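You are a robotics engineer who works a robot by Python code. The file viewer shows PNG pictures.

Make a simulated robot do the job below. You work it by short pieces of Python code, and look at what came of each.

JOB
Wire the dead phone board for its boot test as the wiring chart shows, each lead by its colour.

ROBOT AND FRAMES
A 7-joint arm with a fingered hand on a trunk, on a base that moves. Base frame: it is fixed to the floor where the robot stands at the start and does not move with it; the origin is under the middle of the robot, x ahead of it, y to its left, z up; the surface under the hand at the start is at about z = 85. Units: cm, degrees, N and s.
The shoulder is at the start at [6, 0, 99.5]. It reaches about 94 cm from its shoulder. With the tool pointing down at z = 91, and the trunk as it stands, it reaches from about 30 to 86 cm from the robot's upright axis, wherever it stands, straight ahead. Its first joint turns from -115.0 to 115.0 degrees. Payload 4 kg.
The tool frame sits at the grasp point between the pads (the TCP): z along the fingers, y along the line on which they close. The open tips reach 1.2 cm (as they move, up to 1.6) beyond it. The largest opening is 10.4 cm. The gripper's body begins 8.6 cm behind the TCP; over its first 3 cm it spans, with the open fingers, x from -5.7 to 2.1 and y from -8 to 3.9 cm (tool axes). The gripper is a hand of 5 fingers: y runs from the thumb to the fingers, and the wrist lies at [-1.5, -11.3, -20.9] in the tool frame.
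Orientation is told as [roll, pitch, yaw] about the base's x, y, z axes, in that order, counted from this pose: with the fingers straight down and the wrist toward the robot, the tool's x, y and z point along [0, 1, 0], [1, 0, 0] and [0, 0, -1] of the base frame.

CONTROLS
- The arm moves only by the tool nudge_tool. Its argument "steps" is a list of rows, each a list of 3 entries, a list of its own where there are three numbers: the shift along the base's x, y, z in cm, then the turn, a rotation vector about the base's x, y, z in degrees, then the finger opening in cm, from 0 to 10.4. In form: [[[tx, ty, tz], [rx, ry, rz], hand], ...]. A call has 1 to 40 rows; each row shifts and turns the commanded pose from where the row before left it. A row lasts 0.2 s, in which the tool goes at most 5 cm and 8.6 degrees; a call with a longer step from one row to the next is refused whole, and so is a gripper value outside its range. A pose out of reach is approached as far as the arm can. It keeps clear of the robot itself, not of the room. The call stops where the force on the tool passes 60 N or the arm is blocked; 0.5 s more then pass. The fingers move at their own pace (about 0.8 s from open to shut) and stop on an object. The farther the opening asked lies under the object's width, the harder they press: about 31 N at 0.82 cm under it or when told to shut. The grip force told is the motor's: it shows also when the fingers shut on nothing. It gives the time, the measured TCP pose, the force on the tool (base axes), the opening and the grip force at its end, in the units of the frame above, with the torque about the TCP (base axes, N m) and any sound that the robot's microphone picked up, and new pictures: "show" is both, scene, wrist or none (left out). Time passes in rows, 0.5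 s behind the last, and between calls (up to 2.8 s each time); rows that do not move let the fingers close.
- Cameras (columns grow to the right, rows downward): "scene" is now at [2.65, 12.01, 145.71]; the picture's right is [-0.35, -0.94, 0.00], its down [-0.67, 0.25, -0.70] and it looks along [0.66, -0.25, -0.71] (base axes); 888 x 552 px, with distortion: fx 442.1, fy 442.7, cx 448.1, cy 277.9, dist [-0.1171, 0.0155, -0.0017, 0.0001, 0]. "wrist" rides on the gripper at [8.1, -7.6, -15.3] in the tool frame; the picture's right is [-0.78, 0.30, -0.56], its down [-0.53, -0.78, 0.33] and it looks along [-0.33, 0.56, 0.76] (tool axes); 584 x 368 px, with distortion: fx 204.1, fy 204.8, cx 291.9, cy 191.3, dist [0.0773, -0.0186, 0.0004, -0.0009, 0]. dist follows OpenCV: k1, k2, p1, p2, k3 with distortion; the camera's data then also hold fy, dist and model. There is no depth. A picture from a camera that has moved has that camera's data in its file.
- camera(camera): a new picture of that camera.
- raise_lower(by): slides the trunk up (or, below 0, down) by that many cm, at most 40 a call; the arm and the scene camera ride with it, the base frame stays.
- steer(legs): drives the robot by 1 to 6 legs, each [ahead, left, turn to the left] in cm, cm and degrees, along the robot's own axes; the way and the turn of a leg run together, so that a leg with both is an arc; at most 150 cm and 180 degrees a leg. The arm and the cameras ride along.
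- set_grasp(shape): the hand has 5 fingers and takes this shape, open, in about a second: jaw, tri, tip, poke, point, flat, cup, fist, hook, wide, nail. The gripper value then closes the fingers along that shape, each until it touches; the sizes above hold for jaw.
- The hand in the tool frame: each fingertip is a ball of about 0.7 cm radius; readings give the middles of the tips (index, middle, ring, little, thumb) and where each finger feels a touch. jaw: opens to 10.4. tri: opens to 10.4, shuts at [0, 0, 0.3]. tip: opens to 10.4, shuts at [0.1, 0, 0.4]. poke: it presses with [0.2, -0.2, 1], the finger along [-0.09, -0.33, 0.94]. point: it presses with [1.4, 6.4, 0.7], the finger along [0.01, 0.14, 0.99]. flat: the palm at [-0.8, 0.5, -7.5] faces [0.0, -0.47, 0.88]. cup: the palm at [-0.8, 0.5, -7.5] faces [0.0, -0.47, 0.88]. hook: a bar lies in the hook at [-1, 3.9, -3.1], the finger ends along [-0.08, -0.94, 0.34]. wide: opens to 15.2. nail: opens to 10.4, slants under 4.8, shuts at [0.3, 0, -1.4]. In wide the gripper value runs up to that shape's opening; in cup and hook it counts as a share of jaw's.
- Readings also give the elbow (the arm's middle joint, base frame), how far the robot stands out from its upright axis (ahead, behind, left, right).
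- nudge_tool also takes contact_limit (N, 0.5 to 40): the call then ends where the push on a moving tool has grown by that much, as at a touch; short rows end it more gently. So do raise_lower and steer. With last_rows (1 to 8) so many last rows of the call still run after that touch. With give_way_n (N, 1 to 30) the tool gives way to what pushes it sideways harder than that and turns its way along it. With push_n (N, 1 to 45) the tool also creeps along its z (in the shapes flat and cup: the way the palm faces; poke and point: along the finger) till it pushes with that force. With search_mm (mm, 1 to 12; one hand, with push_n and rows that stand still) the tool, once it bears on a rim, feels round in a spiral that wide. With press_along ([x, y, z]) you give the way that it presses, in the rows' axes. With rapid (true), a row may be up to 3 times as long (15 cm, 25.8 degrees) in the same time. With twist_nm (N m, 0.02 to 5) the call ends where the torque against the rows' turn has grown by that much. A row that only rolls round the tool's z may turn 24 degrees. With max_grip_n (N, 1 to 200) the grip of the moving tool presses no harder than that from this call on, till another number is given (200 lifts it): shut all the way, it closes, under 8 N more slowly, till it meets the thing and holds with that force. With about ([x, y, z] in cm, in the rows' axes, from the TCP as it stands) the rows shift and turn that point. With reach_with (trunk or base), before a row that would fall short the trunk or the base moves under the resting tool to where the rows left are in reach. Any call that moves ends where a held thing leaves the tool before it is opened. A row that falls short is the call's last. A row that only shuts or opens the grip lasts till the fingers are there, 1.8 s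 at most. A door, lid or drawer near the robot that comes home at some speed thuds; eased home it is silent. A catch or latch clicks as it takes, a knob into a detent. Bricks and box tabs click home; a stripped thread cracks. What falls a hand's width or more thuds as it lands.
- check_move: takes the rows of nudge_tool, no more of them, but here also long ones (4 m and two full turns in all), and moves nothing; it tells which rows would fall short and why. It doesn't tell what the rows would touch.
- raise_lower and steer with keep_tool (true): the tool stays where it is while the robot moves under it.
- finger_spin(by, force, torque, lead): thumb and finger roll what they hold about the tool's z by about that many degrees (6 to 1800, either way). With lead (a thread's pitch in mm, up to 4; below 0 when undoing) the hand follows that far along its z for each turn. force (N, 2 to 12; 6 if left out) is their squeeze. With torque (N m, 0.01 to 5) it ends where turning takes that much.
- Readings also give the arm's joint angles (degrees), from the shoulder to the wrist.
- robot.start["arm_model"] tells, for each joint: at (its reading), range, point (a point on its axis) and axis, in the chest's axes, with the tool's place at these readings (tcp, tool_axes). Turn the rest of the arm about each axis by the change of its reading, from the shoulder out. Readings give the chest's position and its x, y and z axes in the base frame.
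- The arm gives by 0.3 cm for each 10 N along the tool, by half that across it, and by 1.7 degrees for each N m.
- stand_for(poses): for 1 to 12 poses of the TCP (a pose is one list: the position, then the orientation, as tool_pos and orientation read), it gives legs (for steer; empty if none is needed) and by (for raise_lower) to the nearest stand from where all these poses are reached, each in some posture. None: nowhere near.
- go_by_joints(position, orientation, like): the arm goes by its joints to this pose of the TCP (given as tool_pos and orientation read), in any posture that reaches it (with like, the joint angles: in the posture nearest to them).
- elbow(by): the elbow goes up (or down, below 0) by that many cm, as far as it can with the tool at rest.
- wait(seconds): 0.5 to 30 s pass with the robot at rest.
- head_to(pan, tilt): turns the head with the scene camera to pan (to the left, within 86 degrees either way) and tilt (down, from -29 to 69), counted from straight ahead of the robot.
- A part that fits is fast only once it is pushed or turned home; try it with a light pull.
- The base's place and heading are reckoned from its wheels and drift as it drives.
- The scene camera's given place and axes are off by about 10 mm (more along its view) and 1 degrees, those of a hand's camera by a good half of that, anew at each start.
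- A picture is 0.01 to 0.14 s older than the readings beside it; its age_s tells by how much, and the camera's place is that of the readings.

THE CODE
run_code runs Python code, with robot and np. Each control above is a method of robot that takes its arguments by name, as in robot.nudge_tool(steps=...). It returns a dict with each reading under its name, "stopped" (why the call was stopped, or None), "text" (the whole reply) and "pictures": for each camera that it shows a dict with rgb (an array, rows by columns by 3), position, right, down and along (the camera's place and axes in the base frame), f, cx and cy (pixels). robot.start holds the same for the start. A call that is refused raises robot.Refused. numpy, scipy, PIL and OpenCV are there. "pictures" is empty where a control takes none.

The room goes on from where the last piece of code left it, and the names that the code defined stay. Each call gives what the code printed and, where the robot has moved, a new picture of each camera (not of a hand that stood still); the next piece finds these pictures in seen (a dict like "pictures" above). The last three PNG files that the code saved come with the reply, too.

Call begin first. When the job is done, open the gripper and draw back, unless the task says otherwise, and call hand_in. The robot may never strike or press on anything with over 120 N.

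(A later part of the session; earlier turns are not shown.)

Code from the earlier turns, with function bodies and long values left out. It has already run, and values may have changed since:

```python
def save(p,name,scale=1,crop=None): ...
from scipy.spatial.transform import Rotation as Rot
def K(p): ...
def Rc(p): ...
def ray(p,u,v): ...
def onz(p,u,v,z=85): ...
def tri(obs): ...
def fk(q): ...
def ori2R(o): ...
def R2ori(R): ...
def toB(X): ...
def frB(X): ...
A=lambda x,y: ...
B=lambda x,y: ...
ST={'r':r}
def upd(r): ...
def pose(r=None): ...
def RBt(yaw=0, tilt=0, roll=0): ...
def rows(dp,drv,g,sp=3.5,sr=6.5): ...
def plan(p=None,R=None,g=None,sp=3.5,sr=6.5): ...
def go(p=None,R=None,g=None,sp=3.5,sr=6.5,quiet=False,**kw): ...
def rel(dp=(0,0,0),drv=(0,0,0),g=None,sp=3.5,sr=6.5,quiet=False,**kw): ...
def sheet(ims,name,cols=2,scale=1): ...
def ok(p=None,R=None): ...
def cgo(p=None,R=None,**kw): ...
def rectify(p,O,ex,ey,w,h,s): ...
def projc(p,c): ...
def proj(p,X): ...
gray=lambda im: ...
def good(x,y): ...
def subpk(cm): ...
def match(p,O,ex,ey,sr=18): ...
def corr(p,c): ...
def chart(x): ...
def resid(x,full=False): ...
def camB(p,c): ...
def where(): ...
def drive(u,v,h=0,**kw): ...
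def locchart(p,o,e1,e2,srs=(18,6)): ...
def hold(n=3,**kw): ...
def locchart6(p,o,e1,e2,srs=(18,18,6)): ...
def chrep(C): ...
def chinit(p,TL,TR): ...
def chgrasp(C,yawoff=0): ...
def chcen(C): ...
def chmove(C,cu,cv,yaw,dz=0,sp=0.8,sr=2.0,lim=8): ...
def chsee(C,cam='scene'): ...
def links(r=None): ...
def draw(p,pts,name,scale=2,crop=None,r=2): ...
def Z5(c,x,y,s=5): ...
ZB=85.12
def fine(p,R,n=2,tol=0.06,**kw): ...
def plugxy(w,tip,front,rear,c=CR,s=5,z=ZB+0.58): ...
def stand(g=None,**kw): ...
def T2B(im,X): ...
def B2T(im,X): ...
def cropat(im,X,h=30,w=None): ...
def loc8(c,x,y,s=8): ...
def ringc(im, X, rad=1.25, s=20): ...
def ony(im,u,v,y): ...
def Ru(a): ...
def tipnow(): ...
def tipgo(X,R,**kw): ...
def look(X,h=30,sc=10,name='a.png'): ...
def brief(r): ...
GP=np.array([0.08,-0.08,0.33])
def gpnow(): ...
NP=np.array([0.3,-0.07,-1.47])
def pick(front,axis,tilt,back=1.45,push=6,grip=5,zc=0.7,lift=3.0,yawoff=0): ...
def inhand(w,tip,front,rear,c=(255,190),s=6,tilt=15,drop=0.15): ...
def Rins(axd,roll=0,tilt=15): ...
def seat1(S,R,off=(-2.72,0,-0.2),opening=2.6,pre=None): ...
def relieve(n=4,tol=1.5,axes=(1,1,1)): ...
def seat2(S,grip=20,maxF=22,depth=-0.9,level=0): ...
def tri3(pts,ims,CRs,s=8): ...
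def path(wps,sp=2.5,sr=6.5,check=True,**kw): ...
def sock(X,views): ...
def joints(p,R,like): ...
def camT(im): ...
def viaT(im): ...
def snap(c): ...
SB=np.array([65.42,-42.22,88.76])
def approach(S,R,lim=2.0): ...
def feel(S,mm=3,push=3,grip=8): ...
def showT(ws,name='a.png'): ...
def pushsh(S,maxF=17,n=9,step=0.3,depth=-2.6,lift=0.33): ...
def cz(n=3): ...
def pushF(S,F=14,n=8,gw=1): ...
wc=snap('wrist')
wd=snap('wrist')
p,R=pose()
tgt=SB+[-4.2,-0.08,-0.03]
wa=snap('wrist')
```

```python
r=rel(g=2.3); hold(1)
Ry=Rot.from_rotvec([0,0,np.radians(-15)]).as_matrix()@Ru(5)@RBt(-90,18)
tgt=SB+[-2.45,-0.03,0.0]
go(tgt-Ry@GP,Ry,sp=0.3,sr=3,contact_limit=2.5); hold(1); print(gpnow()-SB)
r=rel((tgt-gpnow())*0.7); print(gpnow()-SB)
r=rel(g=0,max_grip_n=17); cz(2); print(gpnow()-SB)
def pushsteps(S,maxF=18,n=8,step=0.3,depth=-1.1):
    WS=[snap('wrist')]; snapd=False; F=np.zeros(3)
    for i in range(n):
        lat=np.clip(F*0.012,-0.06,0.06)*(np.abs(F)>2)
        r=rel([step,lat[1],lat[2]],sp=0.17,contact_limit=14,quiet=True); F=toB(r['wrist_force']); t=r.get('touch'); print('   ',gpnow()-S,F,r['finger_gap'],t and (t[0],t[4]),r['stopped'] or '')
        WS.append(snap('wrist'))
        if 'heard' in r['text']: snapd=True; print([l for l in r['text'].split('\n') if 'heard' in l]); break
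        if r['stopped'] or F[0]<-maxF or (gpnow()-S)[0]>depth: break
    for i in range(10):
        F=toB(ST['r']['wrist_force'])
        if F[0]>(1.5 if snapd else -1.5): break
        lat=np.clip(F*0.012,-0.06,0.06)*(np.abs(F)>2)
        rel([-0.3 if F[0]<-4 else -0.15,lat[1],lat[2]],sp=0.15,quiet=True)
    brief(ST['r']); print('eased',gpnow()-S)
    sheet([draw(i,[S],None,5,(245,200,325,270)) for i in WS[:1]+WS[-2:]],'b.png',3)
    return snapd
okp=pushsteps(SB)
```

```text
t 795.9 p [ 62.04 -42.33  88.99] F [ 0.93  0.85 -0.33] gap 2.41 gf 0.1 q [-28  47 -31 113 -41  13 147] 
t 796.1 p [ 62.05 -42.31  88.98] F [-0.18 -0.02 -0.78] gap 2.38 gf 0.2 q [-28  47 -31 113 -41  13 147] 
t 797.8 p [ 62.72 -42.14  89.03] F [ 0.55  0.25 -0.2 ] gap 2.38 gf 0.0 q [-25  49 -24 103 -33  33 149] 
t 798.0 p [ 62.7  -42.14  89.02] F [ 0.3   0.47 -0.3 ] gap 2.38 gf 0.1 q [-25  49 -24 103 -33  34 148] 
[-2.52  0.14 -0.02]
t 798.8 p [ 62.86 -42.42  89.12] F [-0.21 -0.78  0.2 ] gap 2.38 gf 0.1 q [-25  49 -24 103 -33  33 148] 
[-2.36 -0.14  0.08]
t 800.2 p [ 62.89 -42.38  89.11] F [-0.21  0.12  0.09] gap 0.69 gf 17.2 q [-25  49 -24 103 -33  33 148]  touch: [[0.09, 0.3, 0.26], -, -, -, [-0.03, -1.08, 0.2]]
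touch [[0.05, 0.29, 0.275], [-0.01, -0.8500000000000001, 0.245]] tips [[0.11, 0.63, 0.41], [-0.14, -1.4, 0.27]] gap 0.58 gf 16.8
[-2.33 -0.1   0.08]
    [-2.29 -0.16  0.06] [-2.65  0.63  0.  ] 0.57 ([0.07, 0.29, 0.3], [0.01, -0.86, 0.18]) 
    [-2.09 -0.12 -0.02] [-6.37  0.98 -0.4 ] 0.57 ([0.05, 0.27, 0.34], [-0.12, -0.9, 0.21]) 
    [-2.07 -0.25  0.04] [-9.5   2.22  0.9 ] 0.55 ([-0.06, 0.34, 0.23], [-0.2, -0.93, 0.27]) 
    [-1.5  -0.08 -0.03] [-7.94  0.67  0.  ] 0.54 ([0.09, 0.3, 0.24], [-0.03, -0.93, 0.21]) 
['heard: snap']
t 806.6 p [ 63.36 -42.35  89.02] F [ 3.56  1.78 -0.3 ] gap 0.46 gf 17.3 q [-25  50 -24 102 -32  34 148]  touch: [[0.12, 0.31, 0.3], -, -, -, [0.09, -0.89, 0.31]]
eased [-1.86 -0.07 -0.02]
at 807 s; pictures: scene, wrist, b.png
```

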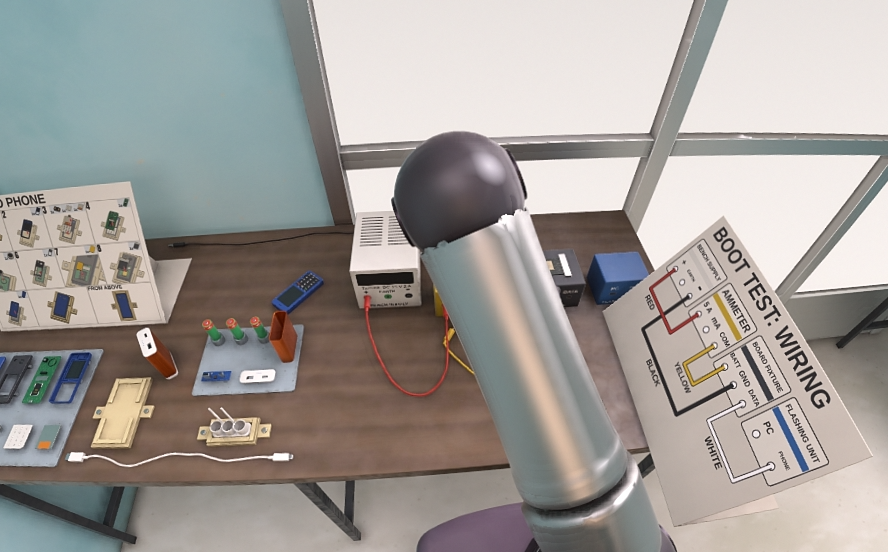

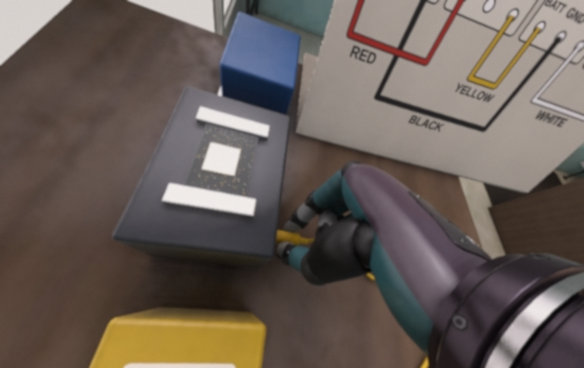

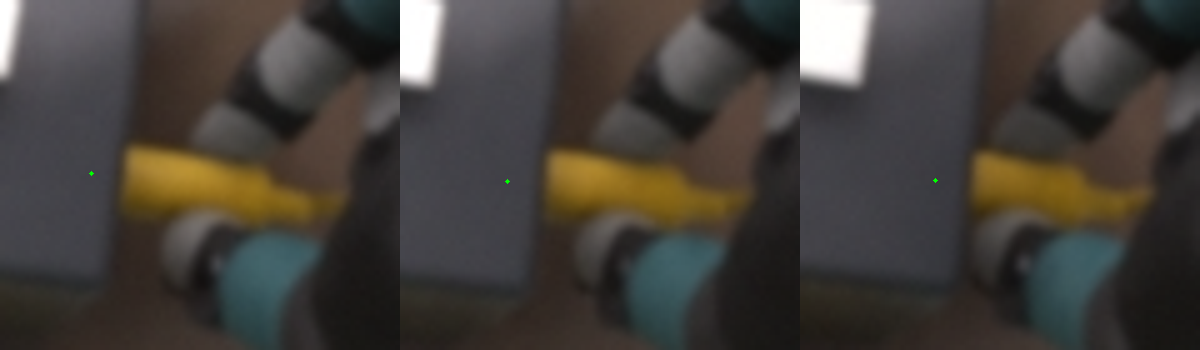

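```python
rel([0.12,0,0],quiet=True); r=rel(g=2.4)
p,R=pose()
go(p-R[:,2]*4+[-1,0,0],sp=0.7,contact_limit=3)
cgo([54,-36,100],RBt(-90,10),sp=2,sr=5); hold(1)
w=snap('wrist'); save(w,'a.png',2)
```

```text
t 808.4 p [ 63.14 -42.39  89.05] F [ 0.61  0.36 -0.54] gap 2.61 gf 0.1 q [-25  50 -24 102 -32  34 148] 
t 810.6 p [ 60.94 -42.35  93.04] F [-0.55 -0.25 -0.5 ] gap 2.6 gf 0.0 q [-27  42 -26 107 -33  36 146] 
t 812.3 p [ 54.07 -35.99  99.81] F [ 0.51  0.03 -0.3 ] gap 2.61 gf 0.1 q [-37  25 -23 117 -39  49 138] 
t 812.6 p [ 54.08 -35.98  99.8 ] F [-0.19  0.51 -0.17] gap 2.61 gf 0.0 q [-37  25 -23 117 -39  49 138]
at 813 s; pictures: scene, wrist, a.png
```

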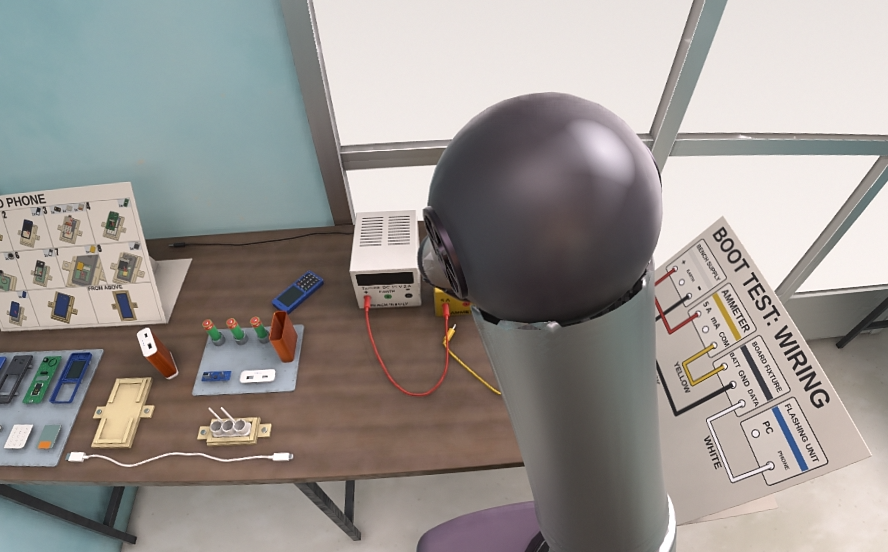

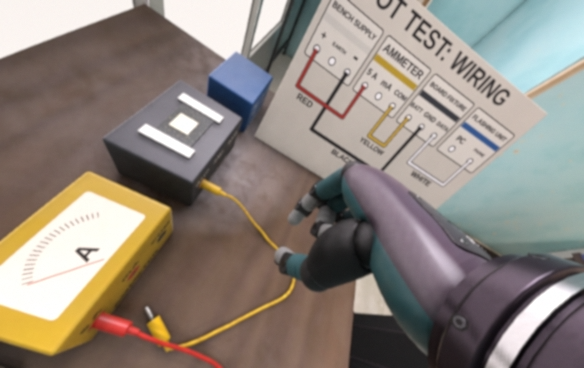

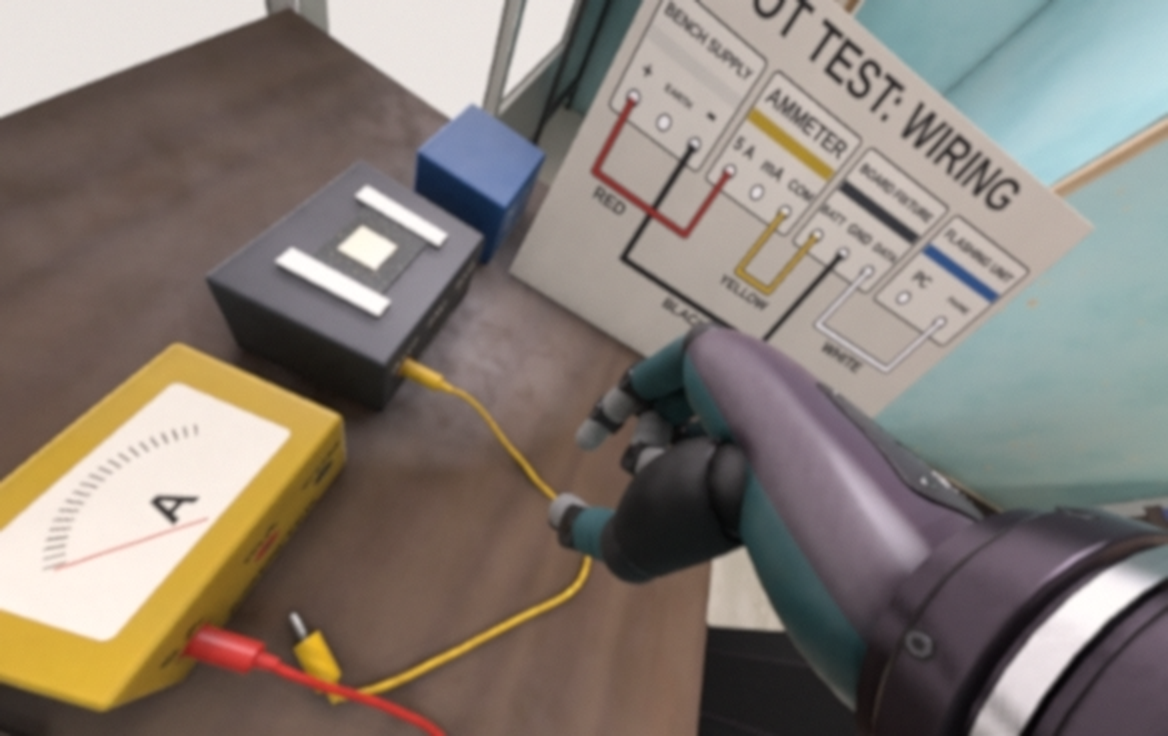

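```python
cp=[onz(w,x/2,y/2,85.3) for x,y in[(350,697),(430,665),(500,628),(575,592)]]; print(cp)
r=upd(robot.set_grasp(shape='nail')); rel(g=1.6)
d=cp[1]-cp[2]; c=cp[1]*0.3+cp[2]*0.7; yaw=np.degrees(np.arctan2(d[1],d[0]))-90; print(yaw,c)
def cordpinch(c,yaw,tilt=0,grip=4,push=3):
    R=RBt(yaw,tilt); c=np.array([c[0],c[1],ZB+0.7])
    cgo(c+[0,0,3]-R@NP,R,sp=2,sr=5,quiet=True)
    go(c+[0,0,0.25]-R@NP,R,sp=0.5,contact_limit=3,quiet=True)
    r=upd(robot.nudge_tool(steps=stand()*8,push_n=push,press_along=[0,0,-1])); brief(r)
    w1=snap('wrist')
    r=upd(robot.nudge_tool(steps=stand(0)*6,push_n=push,press_along=[0,0,-1],max_grip_n=grip)); brief(r)
    return w1,snap('wrist')
w1,w2=cordpinch(c,yaw)
sheet([draw(i,[],None,6,(255,190,335,270)) for i in(w1,w2)],'a.png',2)
```

```text
[array([ 57.96, -24.66,  85.3 ]), array([ 54.57, -26.98,  85.3 ]), array([ 51.2 , -29.91,  85.3 ]), array([ 46.66, -33.63,  85.3 ])]
t 815.7 p [ 54.1  -35.98  99.8 ] F [-0.04 -0.03 -0.02] gap 1.56 gf 0.1 q [-37  25 -23 117 -39  49 138] 
-48.98428546921043 [ 52.21 -29.03  85.3 ]
t 821.5 p [ 52.34 -29.53  84.3 ] F [-0.1   0.02  1.23] gap 1.61 gf 0.1 q [-51  51 -29 122 -71  16 152]  touch: [[0.57, 1.59, -0.66], -, -, -, -]
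t 824.1 p [ 52.41 -29.53  84.28] F [-0.44 -0.21  2.28] gap 0.01 gf 3.9 q [-51  51 -29 122 -71  16 152]  touch: [[0.69, 0.57, -0.6], -, -, -, -]
at 824 s; pictures: scene, wrist, a.png
```

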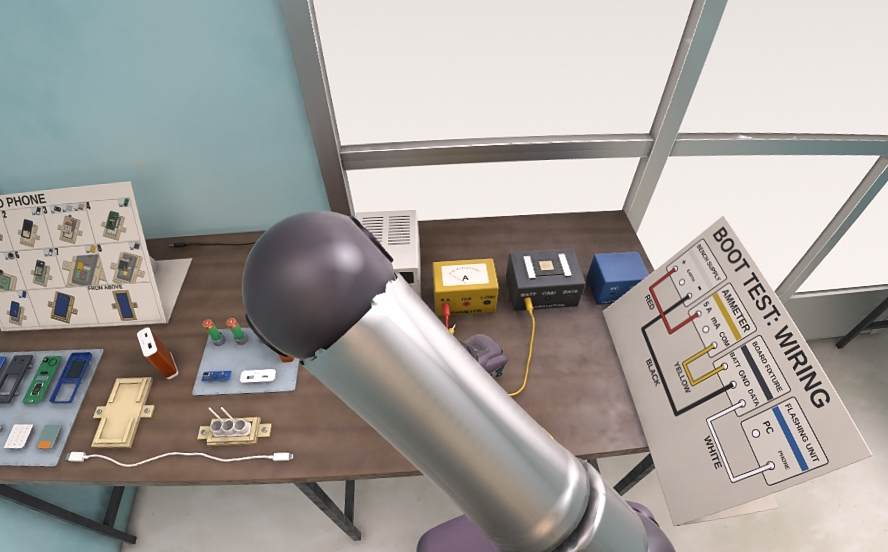

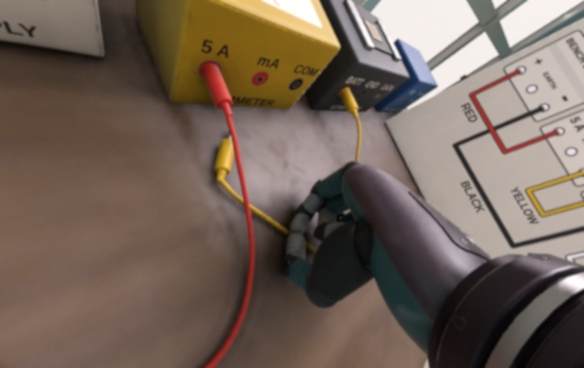

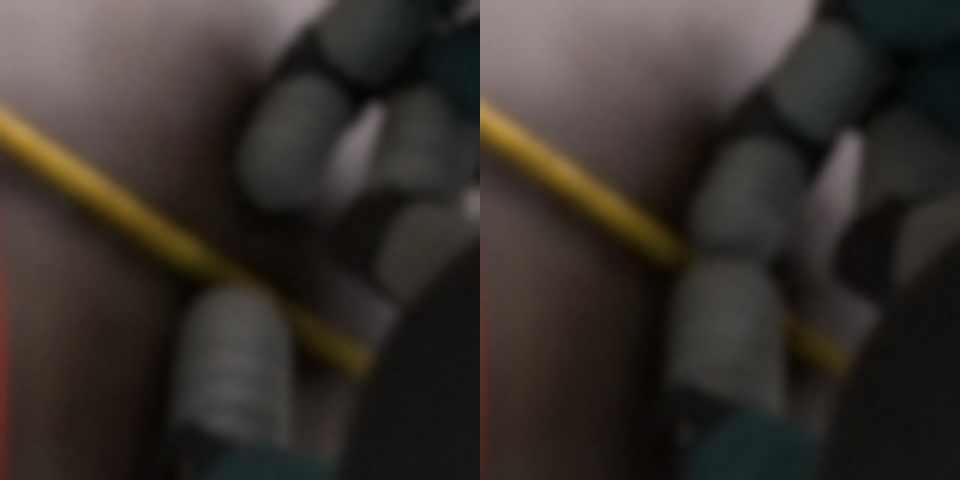

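```python
r=rel([-1.5,-4,0.03],sp=0.5,contact_limit=6); hold(2)
w3=snap('wrist')
```

```text
t 826.4 p [ 50.87 -33.55  84.37] F [-0.39  1.45  2.2 ] gap 0.01 gf 3.2 q [-63  61 -47 127 -67  -3 153]  touch: [[0.7, 0.6, -0.7], -, -, -, -]
t 826.9 p [ 50.87 -33.55  84.37] F [0.46 0.78 2.02] gap 0.01 gf 3.4 q [-63  61 -47 127 -67  -3 153]  touch: [[0.69, 0.62, -0.77], -, -, -, -]
at 827 s; pictures: scene, wrist
```

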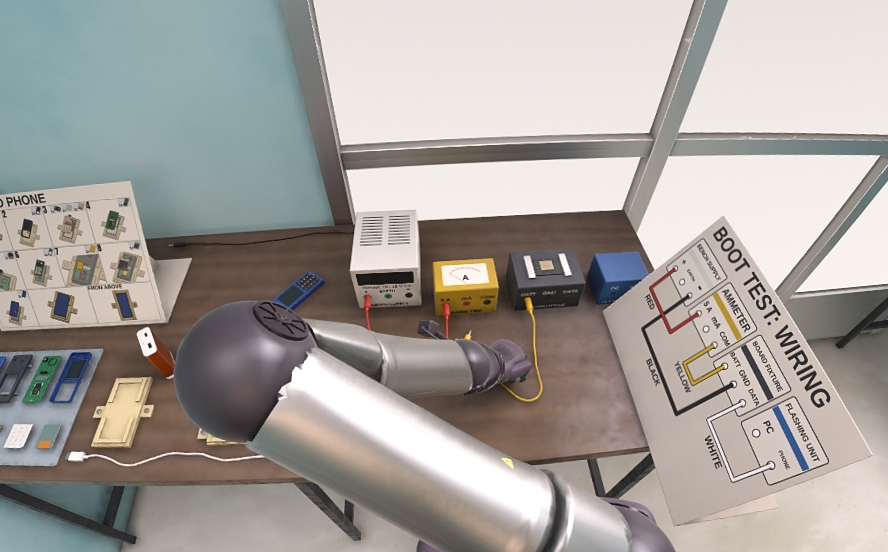

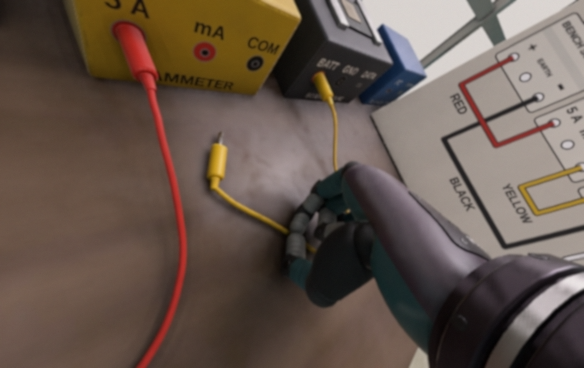

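```python
r=rel([-1.5,-2.5,0.0],sp=0.6,contact_limit=6)
r=rel(g=2.3); w=snap('wrist')
cgo([53,-35,93],RBt(-85,10),sp=2,sr=6); print(links()[3])
w=snap('wrist'); save(w,'a.png',2)
```

```text
t 828.5 p [ 49.37 -36.    84.13] F [0.69 0.91 2.1 ] gap 0.01 gf 3.9 q [-66  68 -53 131 -58 -13 146]  touch: [[0.73, 0.56, -0.75], -, -, -, -]
t 830.0 p [ 49.38 -36.01  84.1 ] F [ 0.18 -0.02  1.5 ] gap 2.48 gf 4.3 q [-66  68 -53 131 -57 -13 146]  touch: [[0.59, 1.41, -0.7], -, -, -, -]
t 832.2 p [ 52.98 -35.02  93.01] F [-0.39 -0.1  -0.3 ] gap 2.29 gf 0.1 q [-47  37 -31 121 -38  34 142] 
[ 28.89 -20.37 143.24]
at 832 s; pictures: scene, wrist, a.png
```

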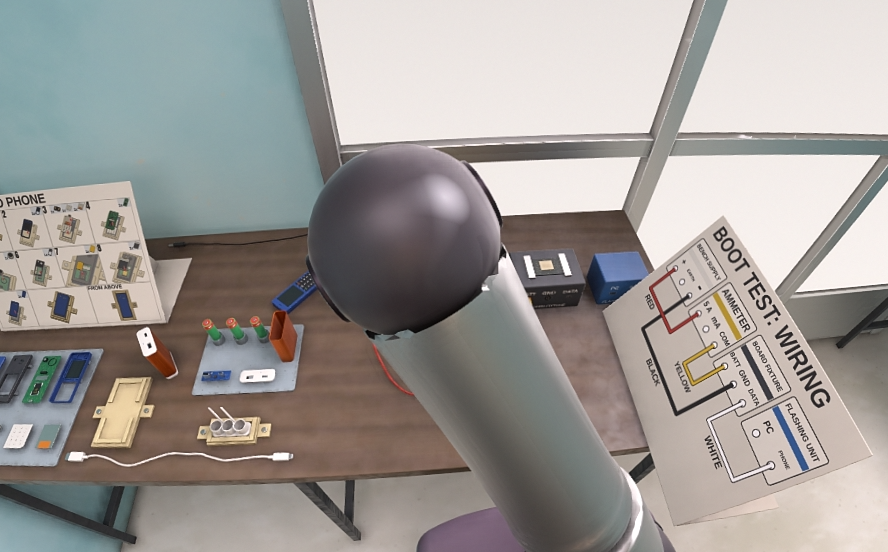

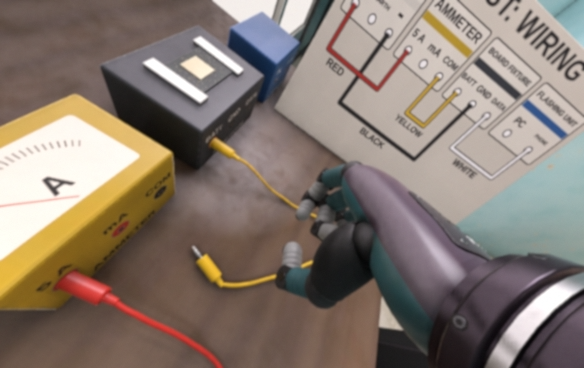

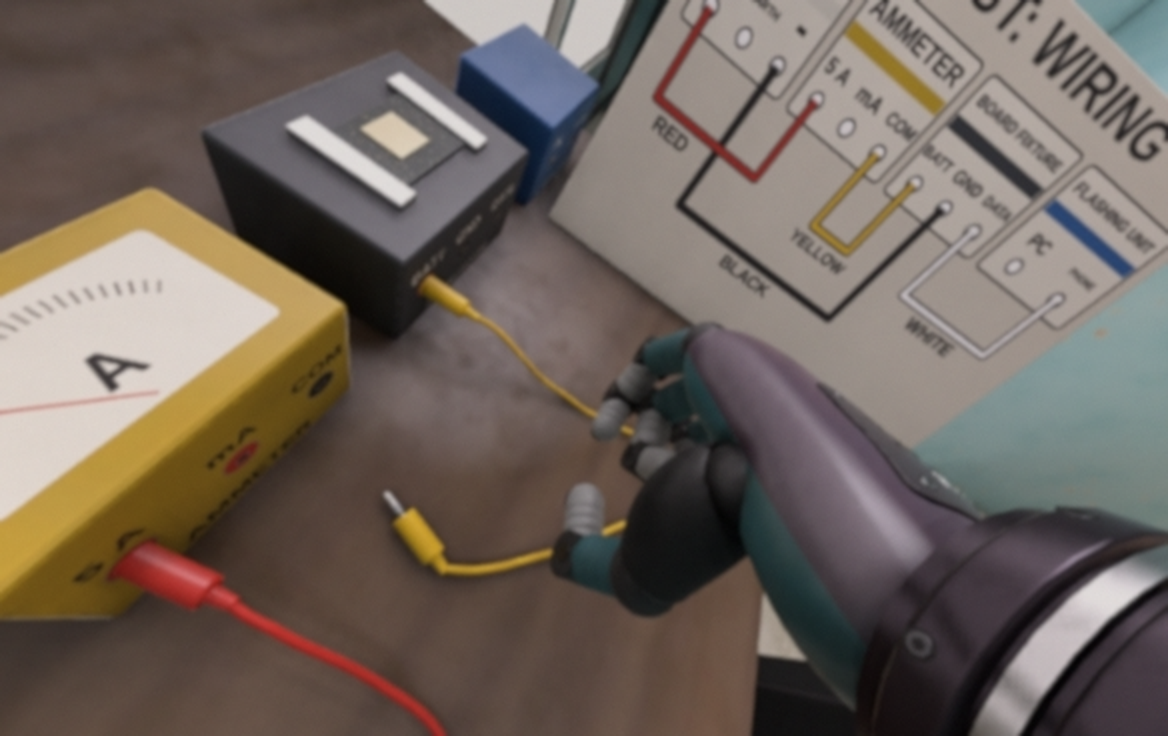

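```python
P=plugxy(w,(386,492),(402,517),(432,555),(0,0),2,z=ZB+0.6)
W=pick(P[1],P[0]-P[2],15,push=5)
```

```text
[array([ 60.26, -31.65,  85.72]), array([ 58.84, -30.96,  85.72]), array([ 56.48, -30.06,  85.72])]
t 837.6 p [ 57.56 -30.46  84.49] F [ 0.79  0.52 -0.7 ] gap 2.29 gf 0.0 q [-42  58 -24  97 -18  49 158] 
t 839.7 p [ 57.49 -30.46  84.26] F [0.15 0.05 3.86] gap 2.29 gf 0.0 q [-42  58 -24  97 -18  49 158]  touch: [[-0.15, 1.33, -0.86], -, -, -, [-0.22, -2.16, -0.78]]
pinch pt err [-0.07  0.04 -0.06]
t 841.7 p [ 57.5  -30.42  84.22] F [0.28 0.31 4.56] gap 0.72 gf 5.1 q [-42  59 -24  97 -18  49 158]  touch: [[0.02, 0.66, -1.13], -, -, -, [0.23, -0.78, -1.29]]
t 843.1 p [ 57.34 -30.44  87.31] F [ 0.08 -0.7   0.1 ] gap 0.7 gf 2.6 q [-43  54 -25  99 -18  51 156]  touch: [[0.23, 0.39, -1.38], -, -, -, [0.28, -0.75, -1.39]]
[0.32, 0.97, -1.29] [0.36, -1.27, -1.5]
at 843 s; pictures: scene, wrist, a.png
```

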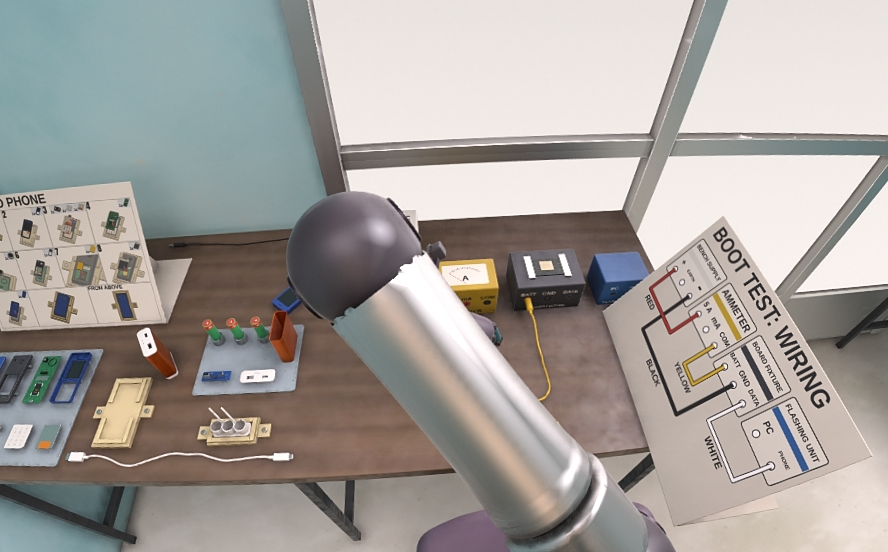

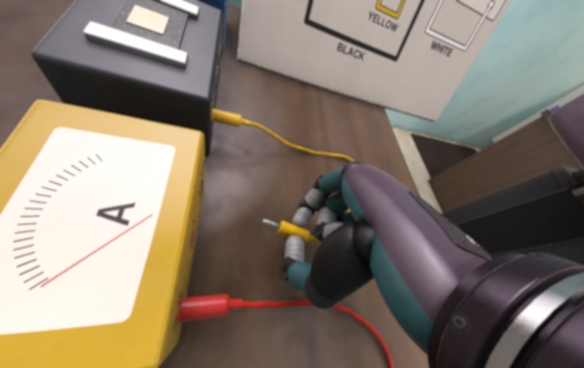

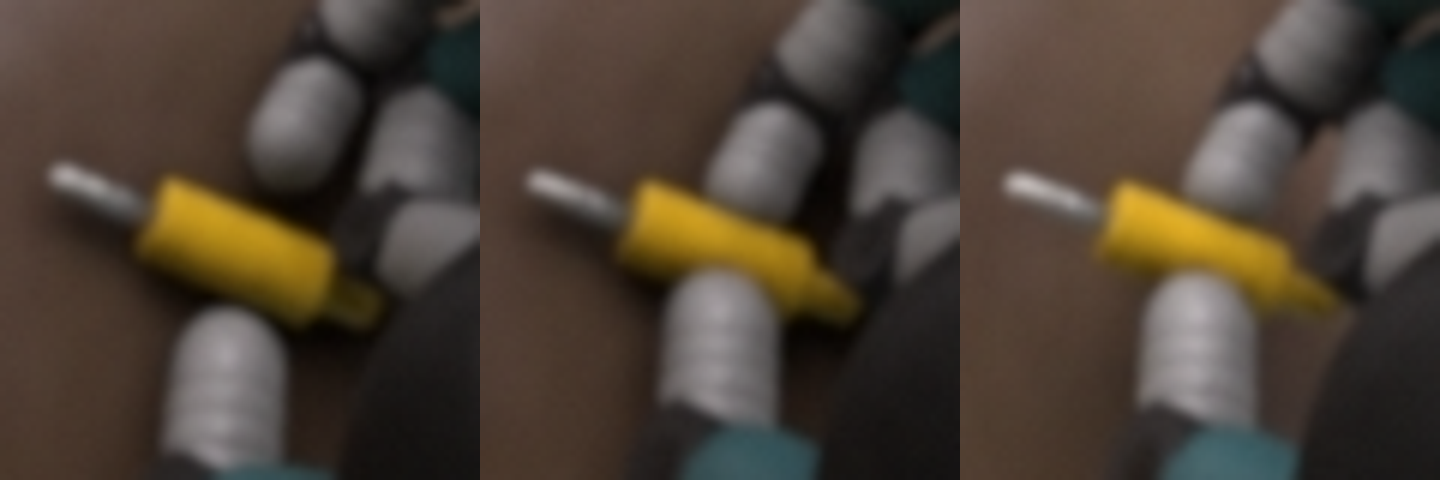

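```python
o=inhand(W[2],(46,181),(150,223),(320,282),drop=0.2)
TIP=o[0]; AXD=(o[0]-o[2])/np.linalg.norm(o[0]-o[2]); print(AXD)
SC=np.array([65.5,-33.92,88.73])
Ri=Rins(AXD,10)
tipgo(SC+[-2.5,0,0],Ri,sp=1,sr=4,contact_limit=3); print(links()[3]); w=snap('wrist')
w1=approach(SC,Ri)
if (tipnow()-SC)[0]<0.3: w2=feel(SC)
else: w2=w1
showT([w,w1,w2])
```

```text
level-plane [array([ 3.36, -0.29, -0.44]), array([ 1.78, -0.22, -0.87]), array([-0.86,  0.04, -1.57])] 1.633285360562613 2.7468051343465825
y-plane [array([ 3.22, -0.1 , -0.05]), array([ 1.66, -0.1 , -0.62]), array([-0.68, -0.1 , -1.84])]
[ 0.96 -0.07  0.26]
t 845.3 p [ 60.07 -33.71  87.19] F [-0.53 -0.35  0.4 ] gap 0.7 gf 2.8 q [-34  48 -24 108 -26  28 141]  touch: [[0.33, 0.45, -1.3], -, -, -, [0.17, -0.69, -1.49]]
[ 36.18 -21.21 138.68]
pre [-0.78 -0.2  -0.01]
t 850.0 p [ 62.78 -33.65  87.38] F [-1.27  0.49  0.3 ] gap 0.79 gf 3.3 q [-31  50 -23 102 -24  31 138]  touch: [[0.33, 0.4, -1.24], -, -, -, [0.3, -0.71, -1.5]]
tip [ 0.41  0.07 -0.06]
at 850 s; pictures: scene, wrist, a.png
```

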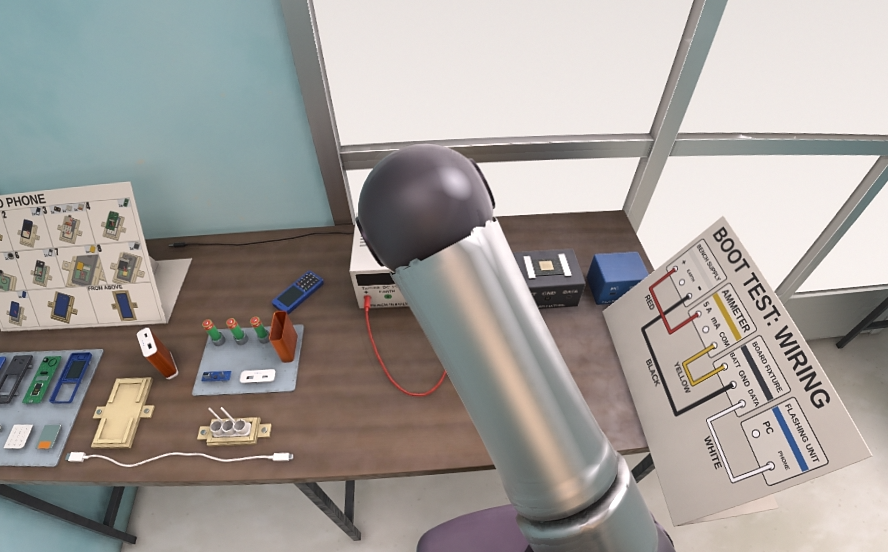

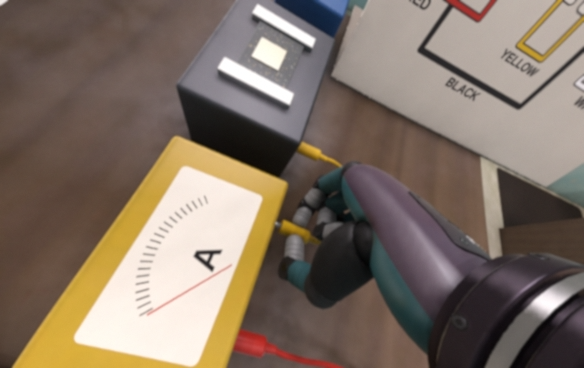

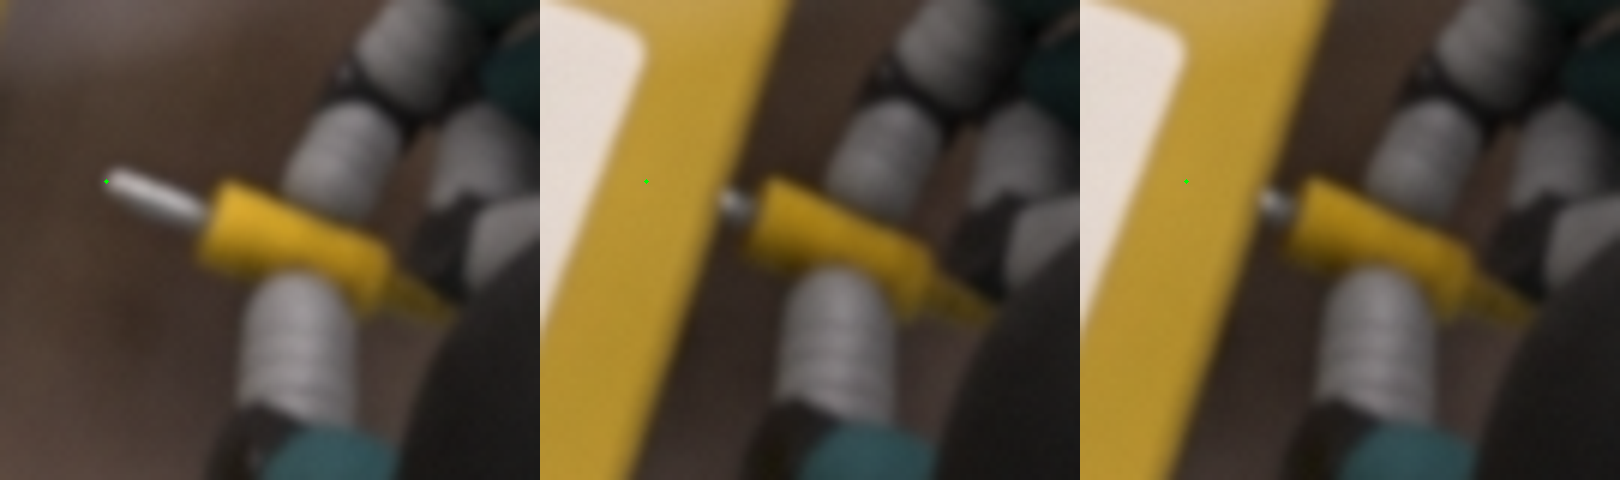

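```python
def letgo(S,more=0.6,g=2.2):
    r=rel([more,0,0],sp=0.1,contact_limit=3); print('tip',tipnow()-S)
    r=rel(g=g,quiet=True)
    p,R=pose()
    go(p-R[:,2]*4+[-1,0,0],sp=0.7,contact_limit=3,quiet=True)
def regrip(S,R,off=(-2.7,0,-0.15),opening=2.3):
    p,_=pose()
    cgo(S+[-4.5,0,7]-R@GP,R,sp=1.5,sr=4,quiet=True)
    upd(robot.set_grasp(shape='tip')); rel(g=opening,quiet=True); hold(2)
    mid=S+np.array(off)
    cgo(mid-R[:,2]*3-R@GP,R,sp=1.5,sr=4,quiet=True)
    go(mid-R@GP,R,sp=0.5,contact_limit=2.5); hold(1)
    if np.linalg.norm(mid-gpnow())>0.1: rel((mid-gpnow())*0.6,quiet=True)
    print(gpnow()-S,'elbow',links()[3])
    w=snap('wrist'); save(draw(w,[S,mid,gpnow()],None,7,(245,195,325,275)),'a.png'); return w
letgo(SC)
Ry=Rot.from_rotvec([0,0,np.radians(-15)]).as_matrix()@Ru(5)@RBt(-90,18)
w=regrip(SC,Ry)
```

```text
t 852.1 p [ 63.28 -33.64  87.46] F [-1.14  0.01 -0.2 ] gap 0.64 gf 5.4 q [-31  50 -23 101 -24  32 138] stopped in row 6: the force on the tool changed by as much as was asked touch: [[0.31, 0.35, -1.04], -, -, -, [0.21, -0.73, -1.27]]
tip [0.92 0.08 0.03]
t 860.8 p [ 60.69 -33.87  96.08] F [-0.07 -0.02  0.08] gap 2.18 gf 0.0 q [-41  40 -30 104 -24  47 146] 
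t 863.8 p [ 62.75 -33.94  88.86] F [-0.17  0.26 -0.2 ] gap 2.18 gf 0.0 q [-37  52 -27  99 -22  41 149] 
t 864.0 p [ 62.73 -33.93  88.87] F [ 0.03 -0.14  0.84] gap 2.18 gf 0.0 q [-38  52 -27  99 -22  41 149] 
[-2.79 -0.09 -0.17] elbow [ 36.32 -18.96 136.96]
at 865 s; pictures: scene, wrist, a.png
```

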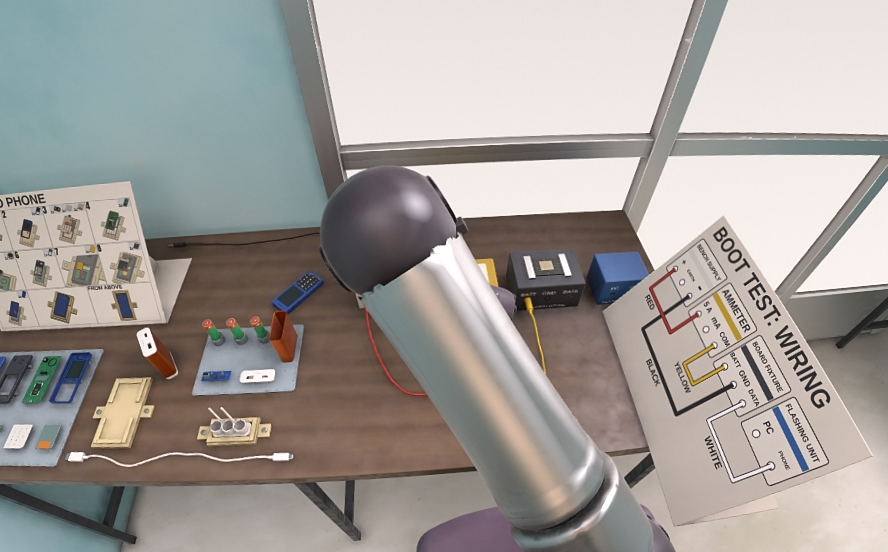

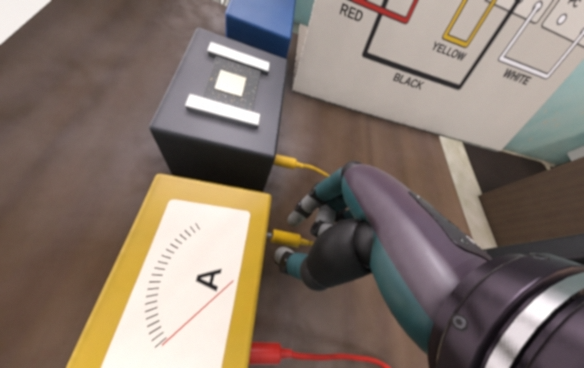

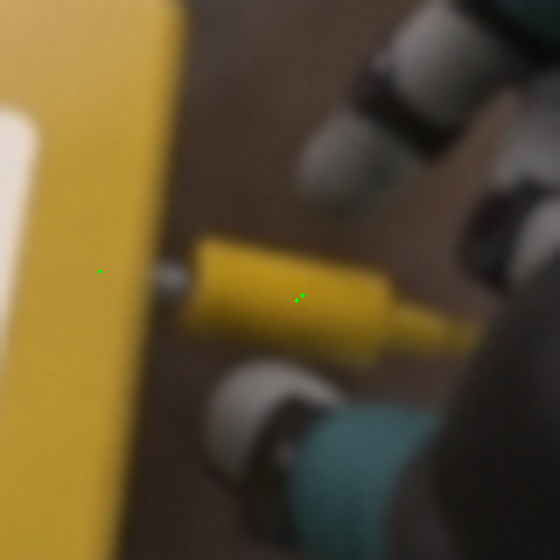

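```python
r=rel(g=0,max_grip_n=17); cz(2); print(gpnow()-SC)
rel([0.1,0,0.15],quiet=True)
okp=pushsteps(SC,n=9,depth=-1.05,maxF=15)
```

```text
t 866.0 p [ 62.55 -34.03  88.82] F [0.16 0.23 0.15] gap 0.7 gf 16.5 q [-38  52 -27  99 -22  41 149]  touch: [[0.02, 0.38, 0.34], -, -, -, [-0.02, -0.81, 0.31]]
touch [[0.0, 0.41, 0.315], [-0.004999999999999999, -0.79, 0.265]] tips [[0.08, 0.8, 0.39], [-0.1, -1.27, 0.24]] gap 0.69 gf 17.2
[-2.77 -0.06 -0.18]
    [-2.54 -0.04 -0.03] [-3.91  1.85  0.7 ] 0.6 ([0.0, 0.56, 0.35], [-0.02, -0.67, 0.32]) 
    [-2.22 -0.03 -0.06] [-2.57  1.48  0.2 ] 0.6 ([-0.04, 0.53, 0.41], [-0.02, -0.73, 0.29]) 
    [-2.03 -0.11 -0.07] [-6.78  2.12 -0.5 ] 0.6 ([0.11, 0.49, 0.4], [0.02, -0.7, 0.39]) 
    [-1.88  0.04  0.01] [-9.73  1.53 -0.4 ] 0.59 ([0.01, 0.54, 0.29], [0.0, -0.66, 0.32]) 
    [-1.74  0.01 -0.  ] [-12.64   4.27   0.7 ] 0.59 ([0.1, 0.46, 0.48], [-0.08, -0.69, 0.26]) 
    [-1.28  0.03  0.14] [-12.6    3.35  -0.3 ] 0.59 ([0.12, 0.45, 0.43], [-0.02, -0.75, 0.31]) 
['heard: snap']
t 875.0 p [ 63.55 -33.81  89.06] F [ 3.33  1.1  -1.4 ] gap 0.6 gf 17.2 q [-37  52 -27  98 -22  41 148]  touch: [[0.13, 0.39, 0.37], -, -, -, [0.31, -0.77, 0.3]]
eased [-1.75  0.16  0.05]
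at 875 s; pictures: scene, wrist, b.png
```

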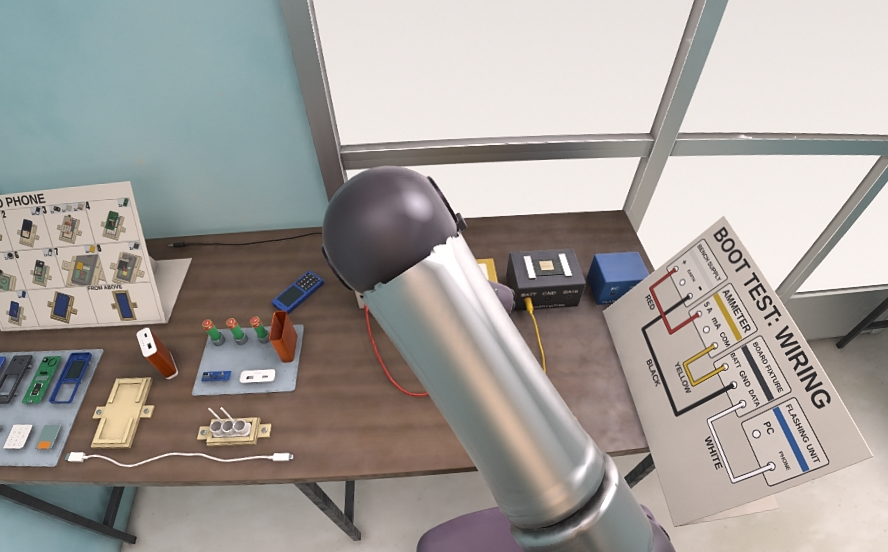

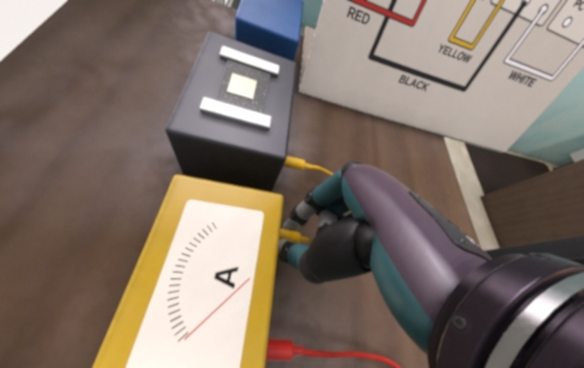

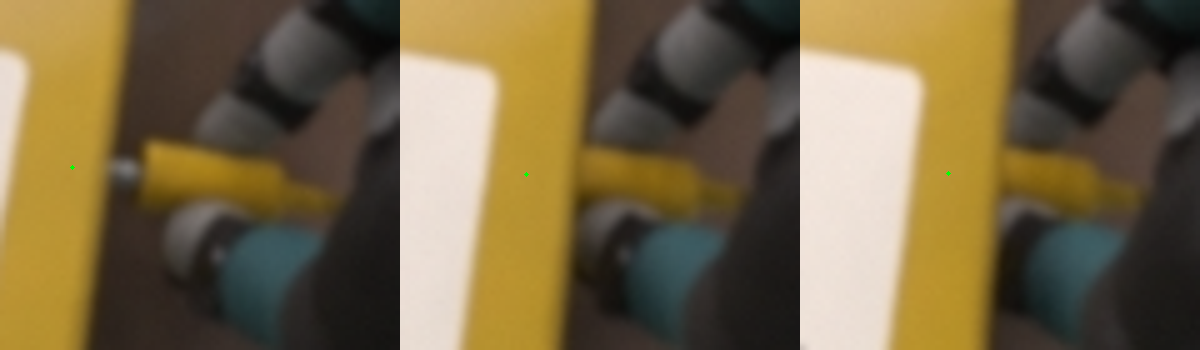

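```python
rel([0.12,0,0],quiet=True); r=rel(g=2.4)
p,R=pose()
go(p-R[:,2]*4+[-1,0,0],sp=0.7,contact_limit=3)
cgo([56,-34,110],RBt(-50,10),sp=2.5,sr=6)
cgo([56,-30,114],RBt(0,10),sp=2.5,sr=6)
s=snap('scene'); save(s,'b.png',2.5,(330,200,650,430))
r=upd(robot.set_grasp(shape='nail')); rel(g=1.6)
drive(21,-27,15,contact_limit=10)
r=upd(robot.head_to(pan=10,tilt=50)); print(r['chest position'])
cgo([84,10,102],RBt(0,20),sp=2.5); hold(1); print(links())
w=snap('wrist'); save(w,'a.png',2)
```

```text
t 876.9 p [ 63.55 -33.94  88.96] F [ 0.16  0.92 -0.31] gap 2.37 gf 0.1 q [-37  52 -27  98 -22  42 148] 
t 879.9 p [ 61.43 -33.81  92.76] F [ 0.58  0.16 -0.2 ] gap 2.36 gf 0.0 q [-40  46 -29 102 -22  44 147] 
t 882.4 p [ 55.93 -34.17 109.91] F [-0.47  0.6   0.3 ] gap 2.36 gf 0.1 q [-43   4 -31 121 -46  37  99] 
t 884.6 p [ 55.99 -29.94 114.14] F [-0.77 -0.62  1.  ] gap 2.36 gf 0.0 q [-43  -2 -40 118  11  26  -2] 
t 887.6 p [ 55.98 -29.94 114.16] F [ 0.03 -0.12 -0.06] gap 1.66 gf 0.1 q [-43  -2 -40 118  11  26  -2] 
base (array([ 19.24, -25.35]), 14.9) None
[12.44, -29.56, 115.18]
t 895.5 p [ 84.     9.97 102.11] F [ 0.53 -0.06  0.  ] gap 1.61 gf 0.0 q [-32  47 -31  80  49  21   0] 
t 895.8 p [ 83.97   9.8  102.01] F [0.11 0.32 0.18] gap 1.61 gf 0.0 q [-32  48 -31  80  49  21   0] 
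[[ 25.39 -23.58 105.2 ]
 [ 25.4  -23.57 115.2 ]
 [ 30.67 -17.88 122.28]
 [ 42.98  -4.62 138.8 ]
 [ 52.47  -2.65 133.19]
 [ 72.63   1.53 121.24]
 [ 76.84   3.42 115.97]]
at 896 s; pictures: scene, wrist, b.png, a.png
```

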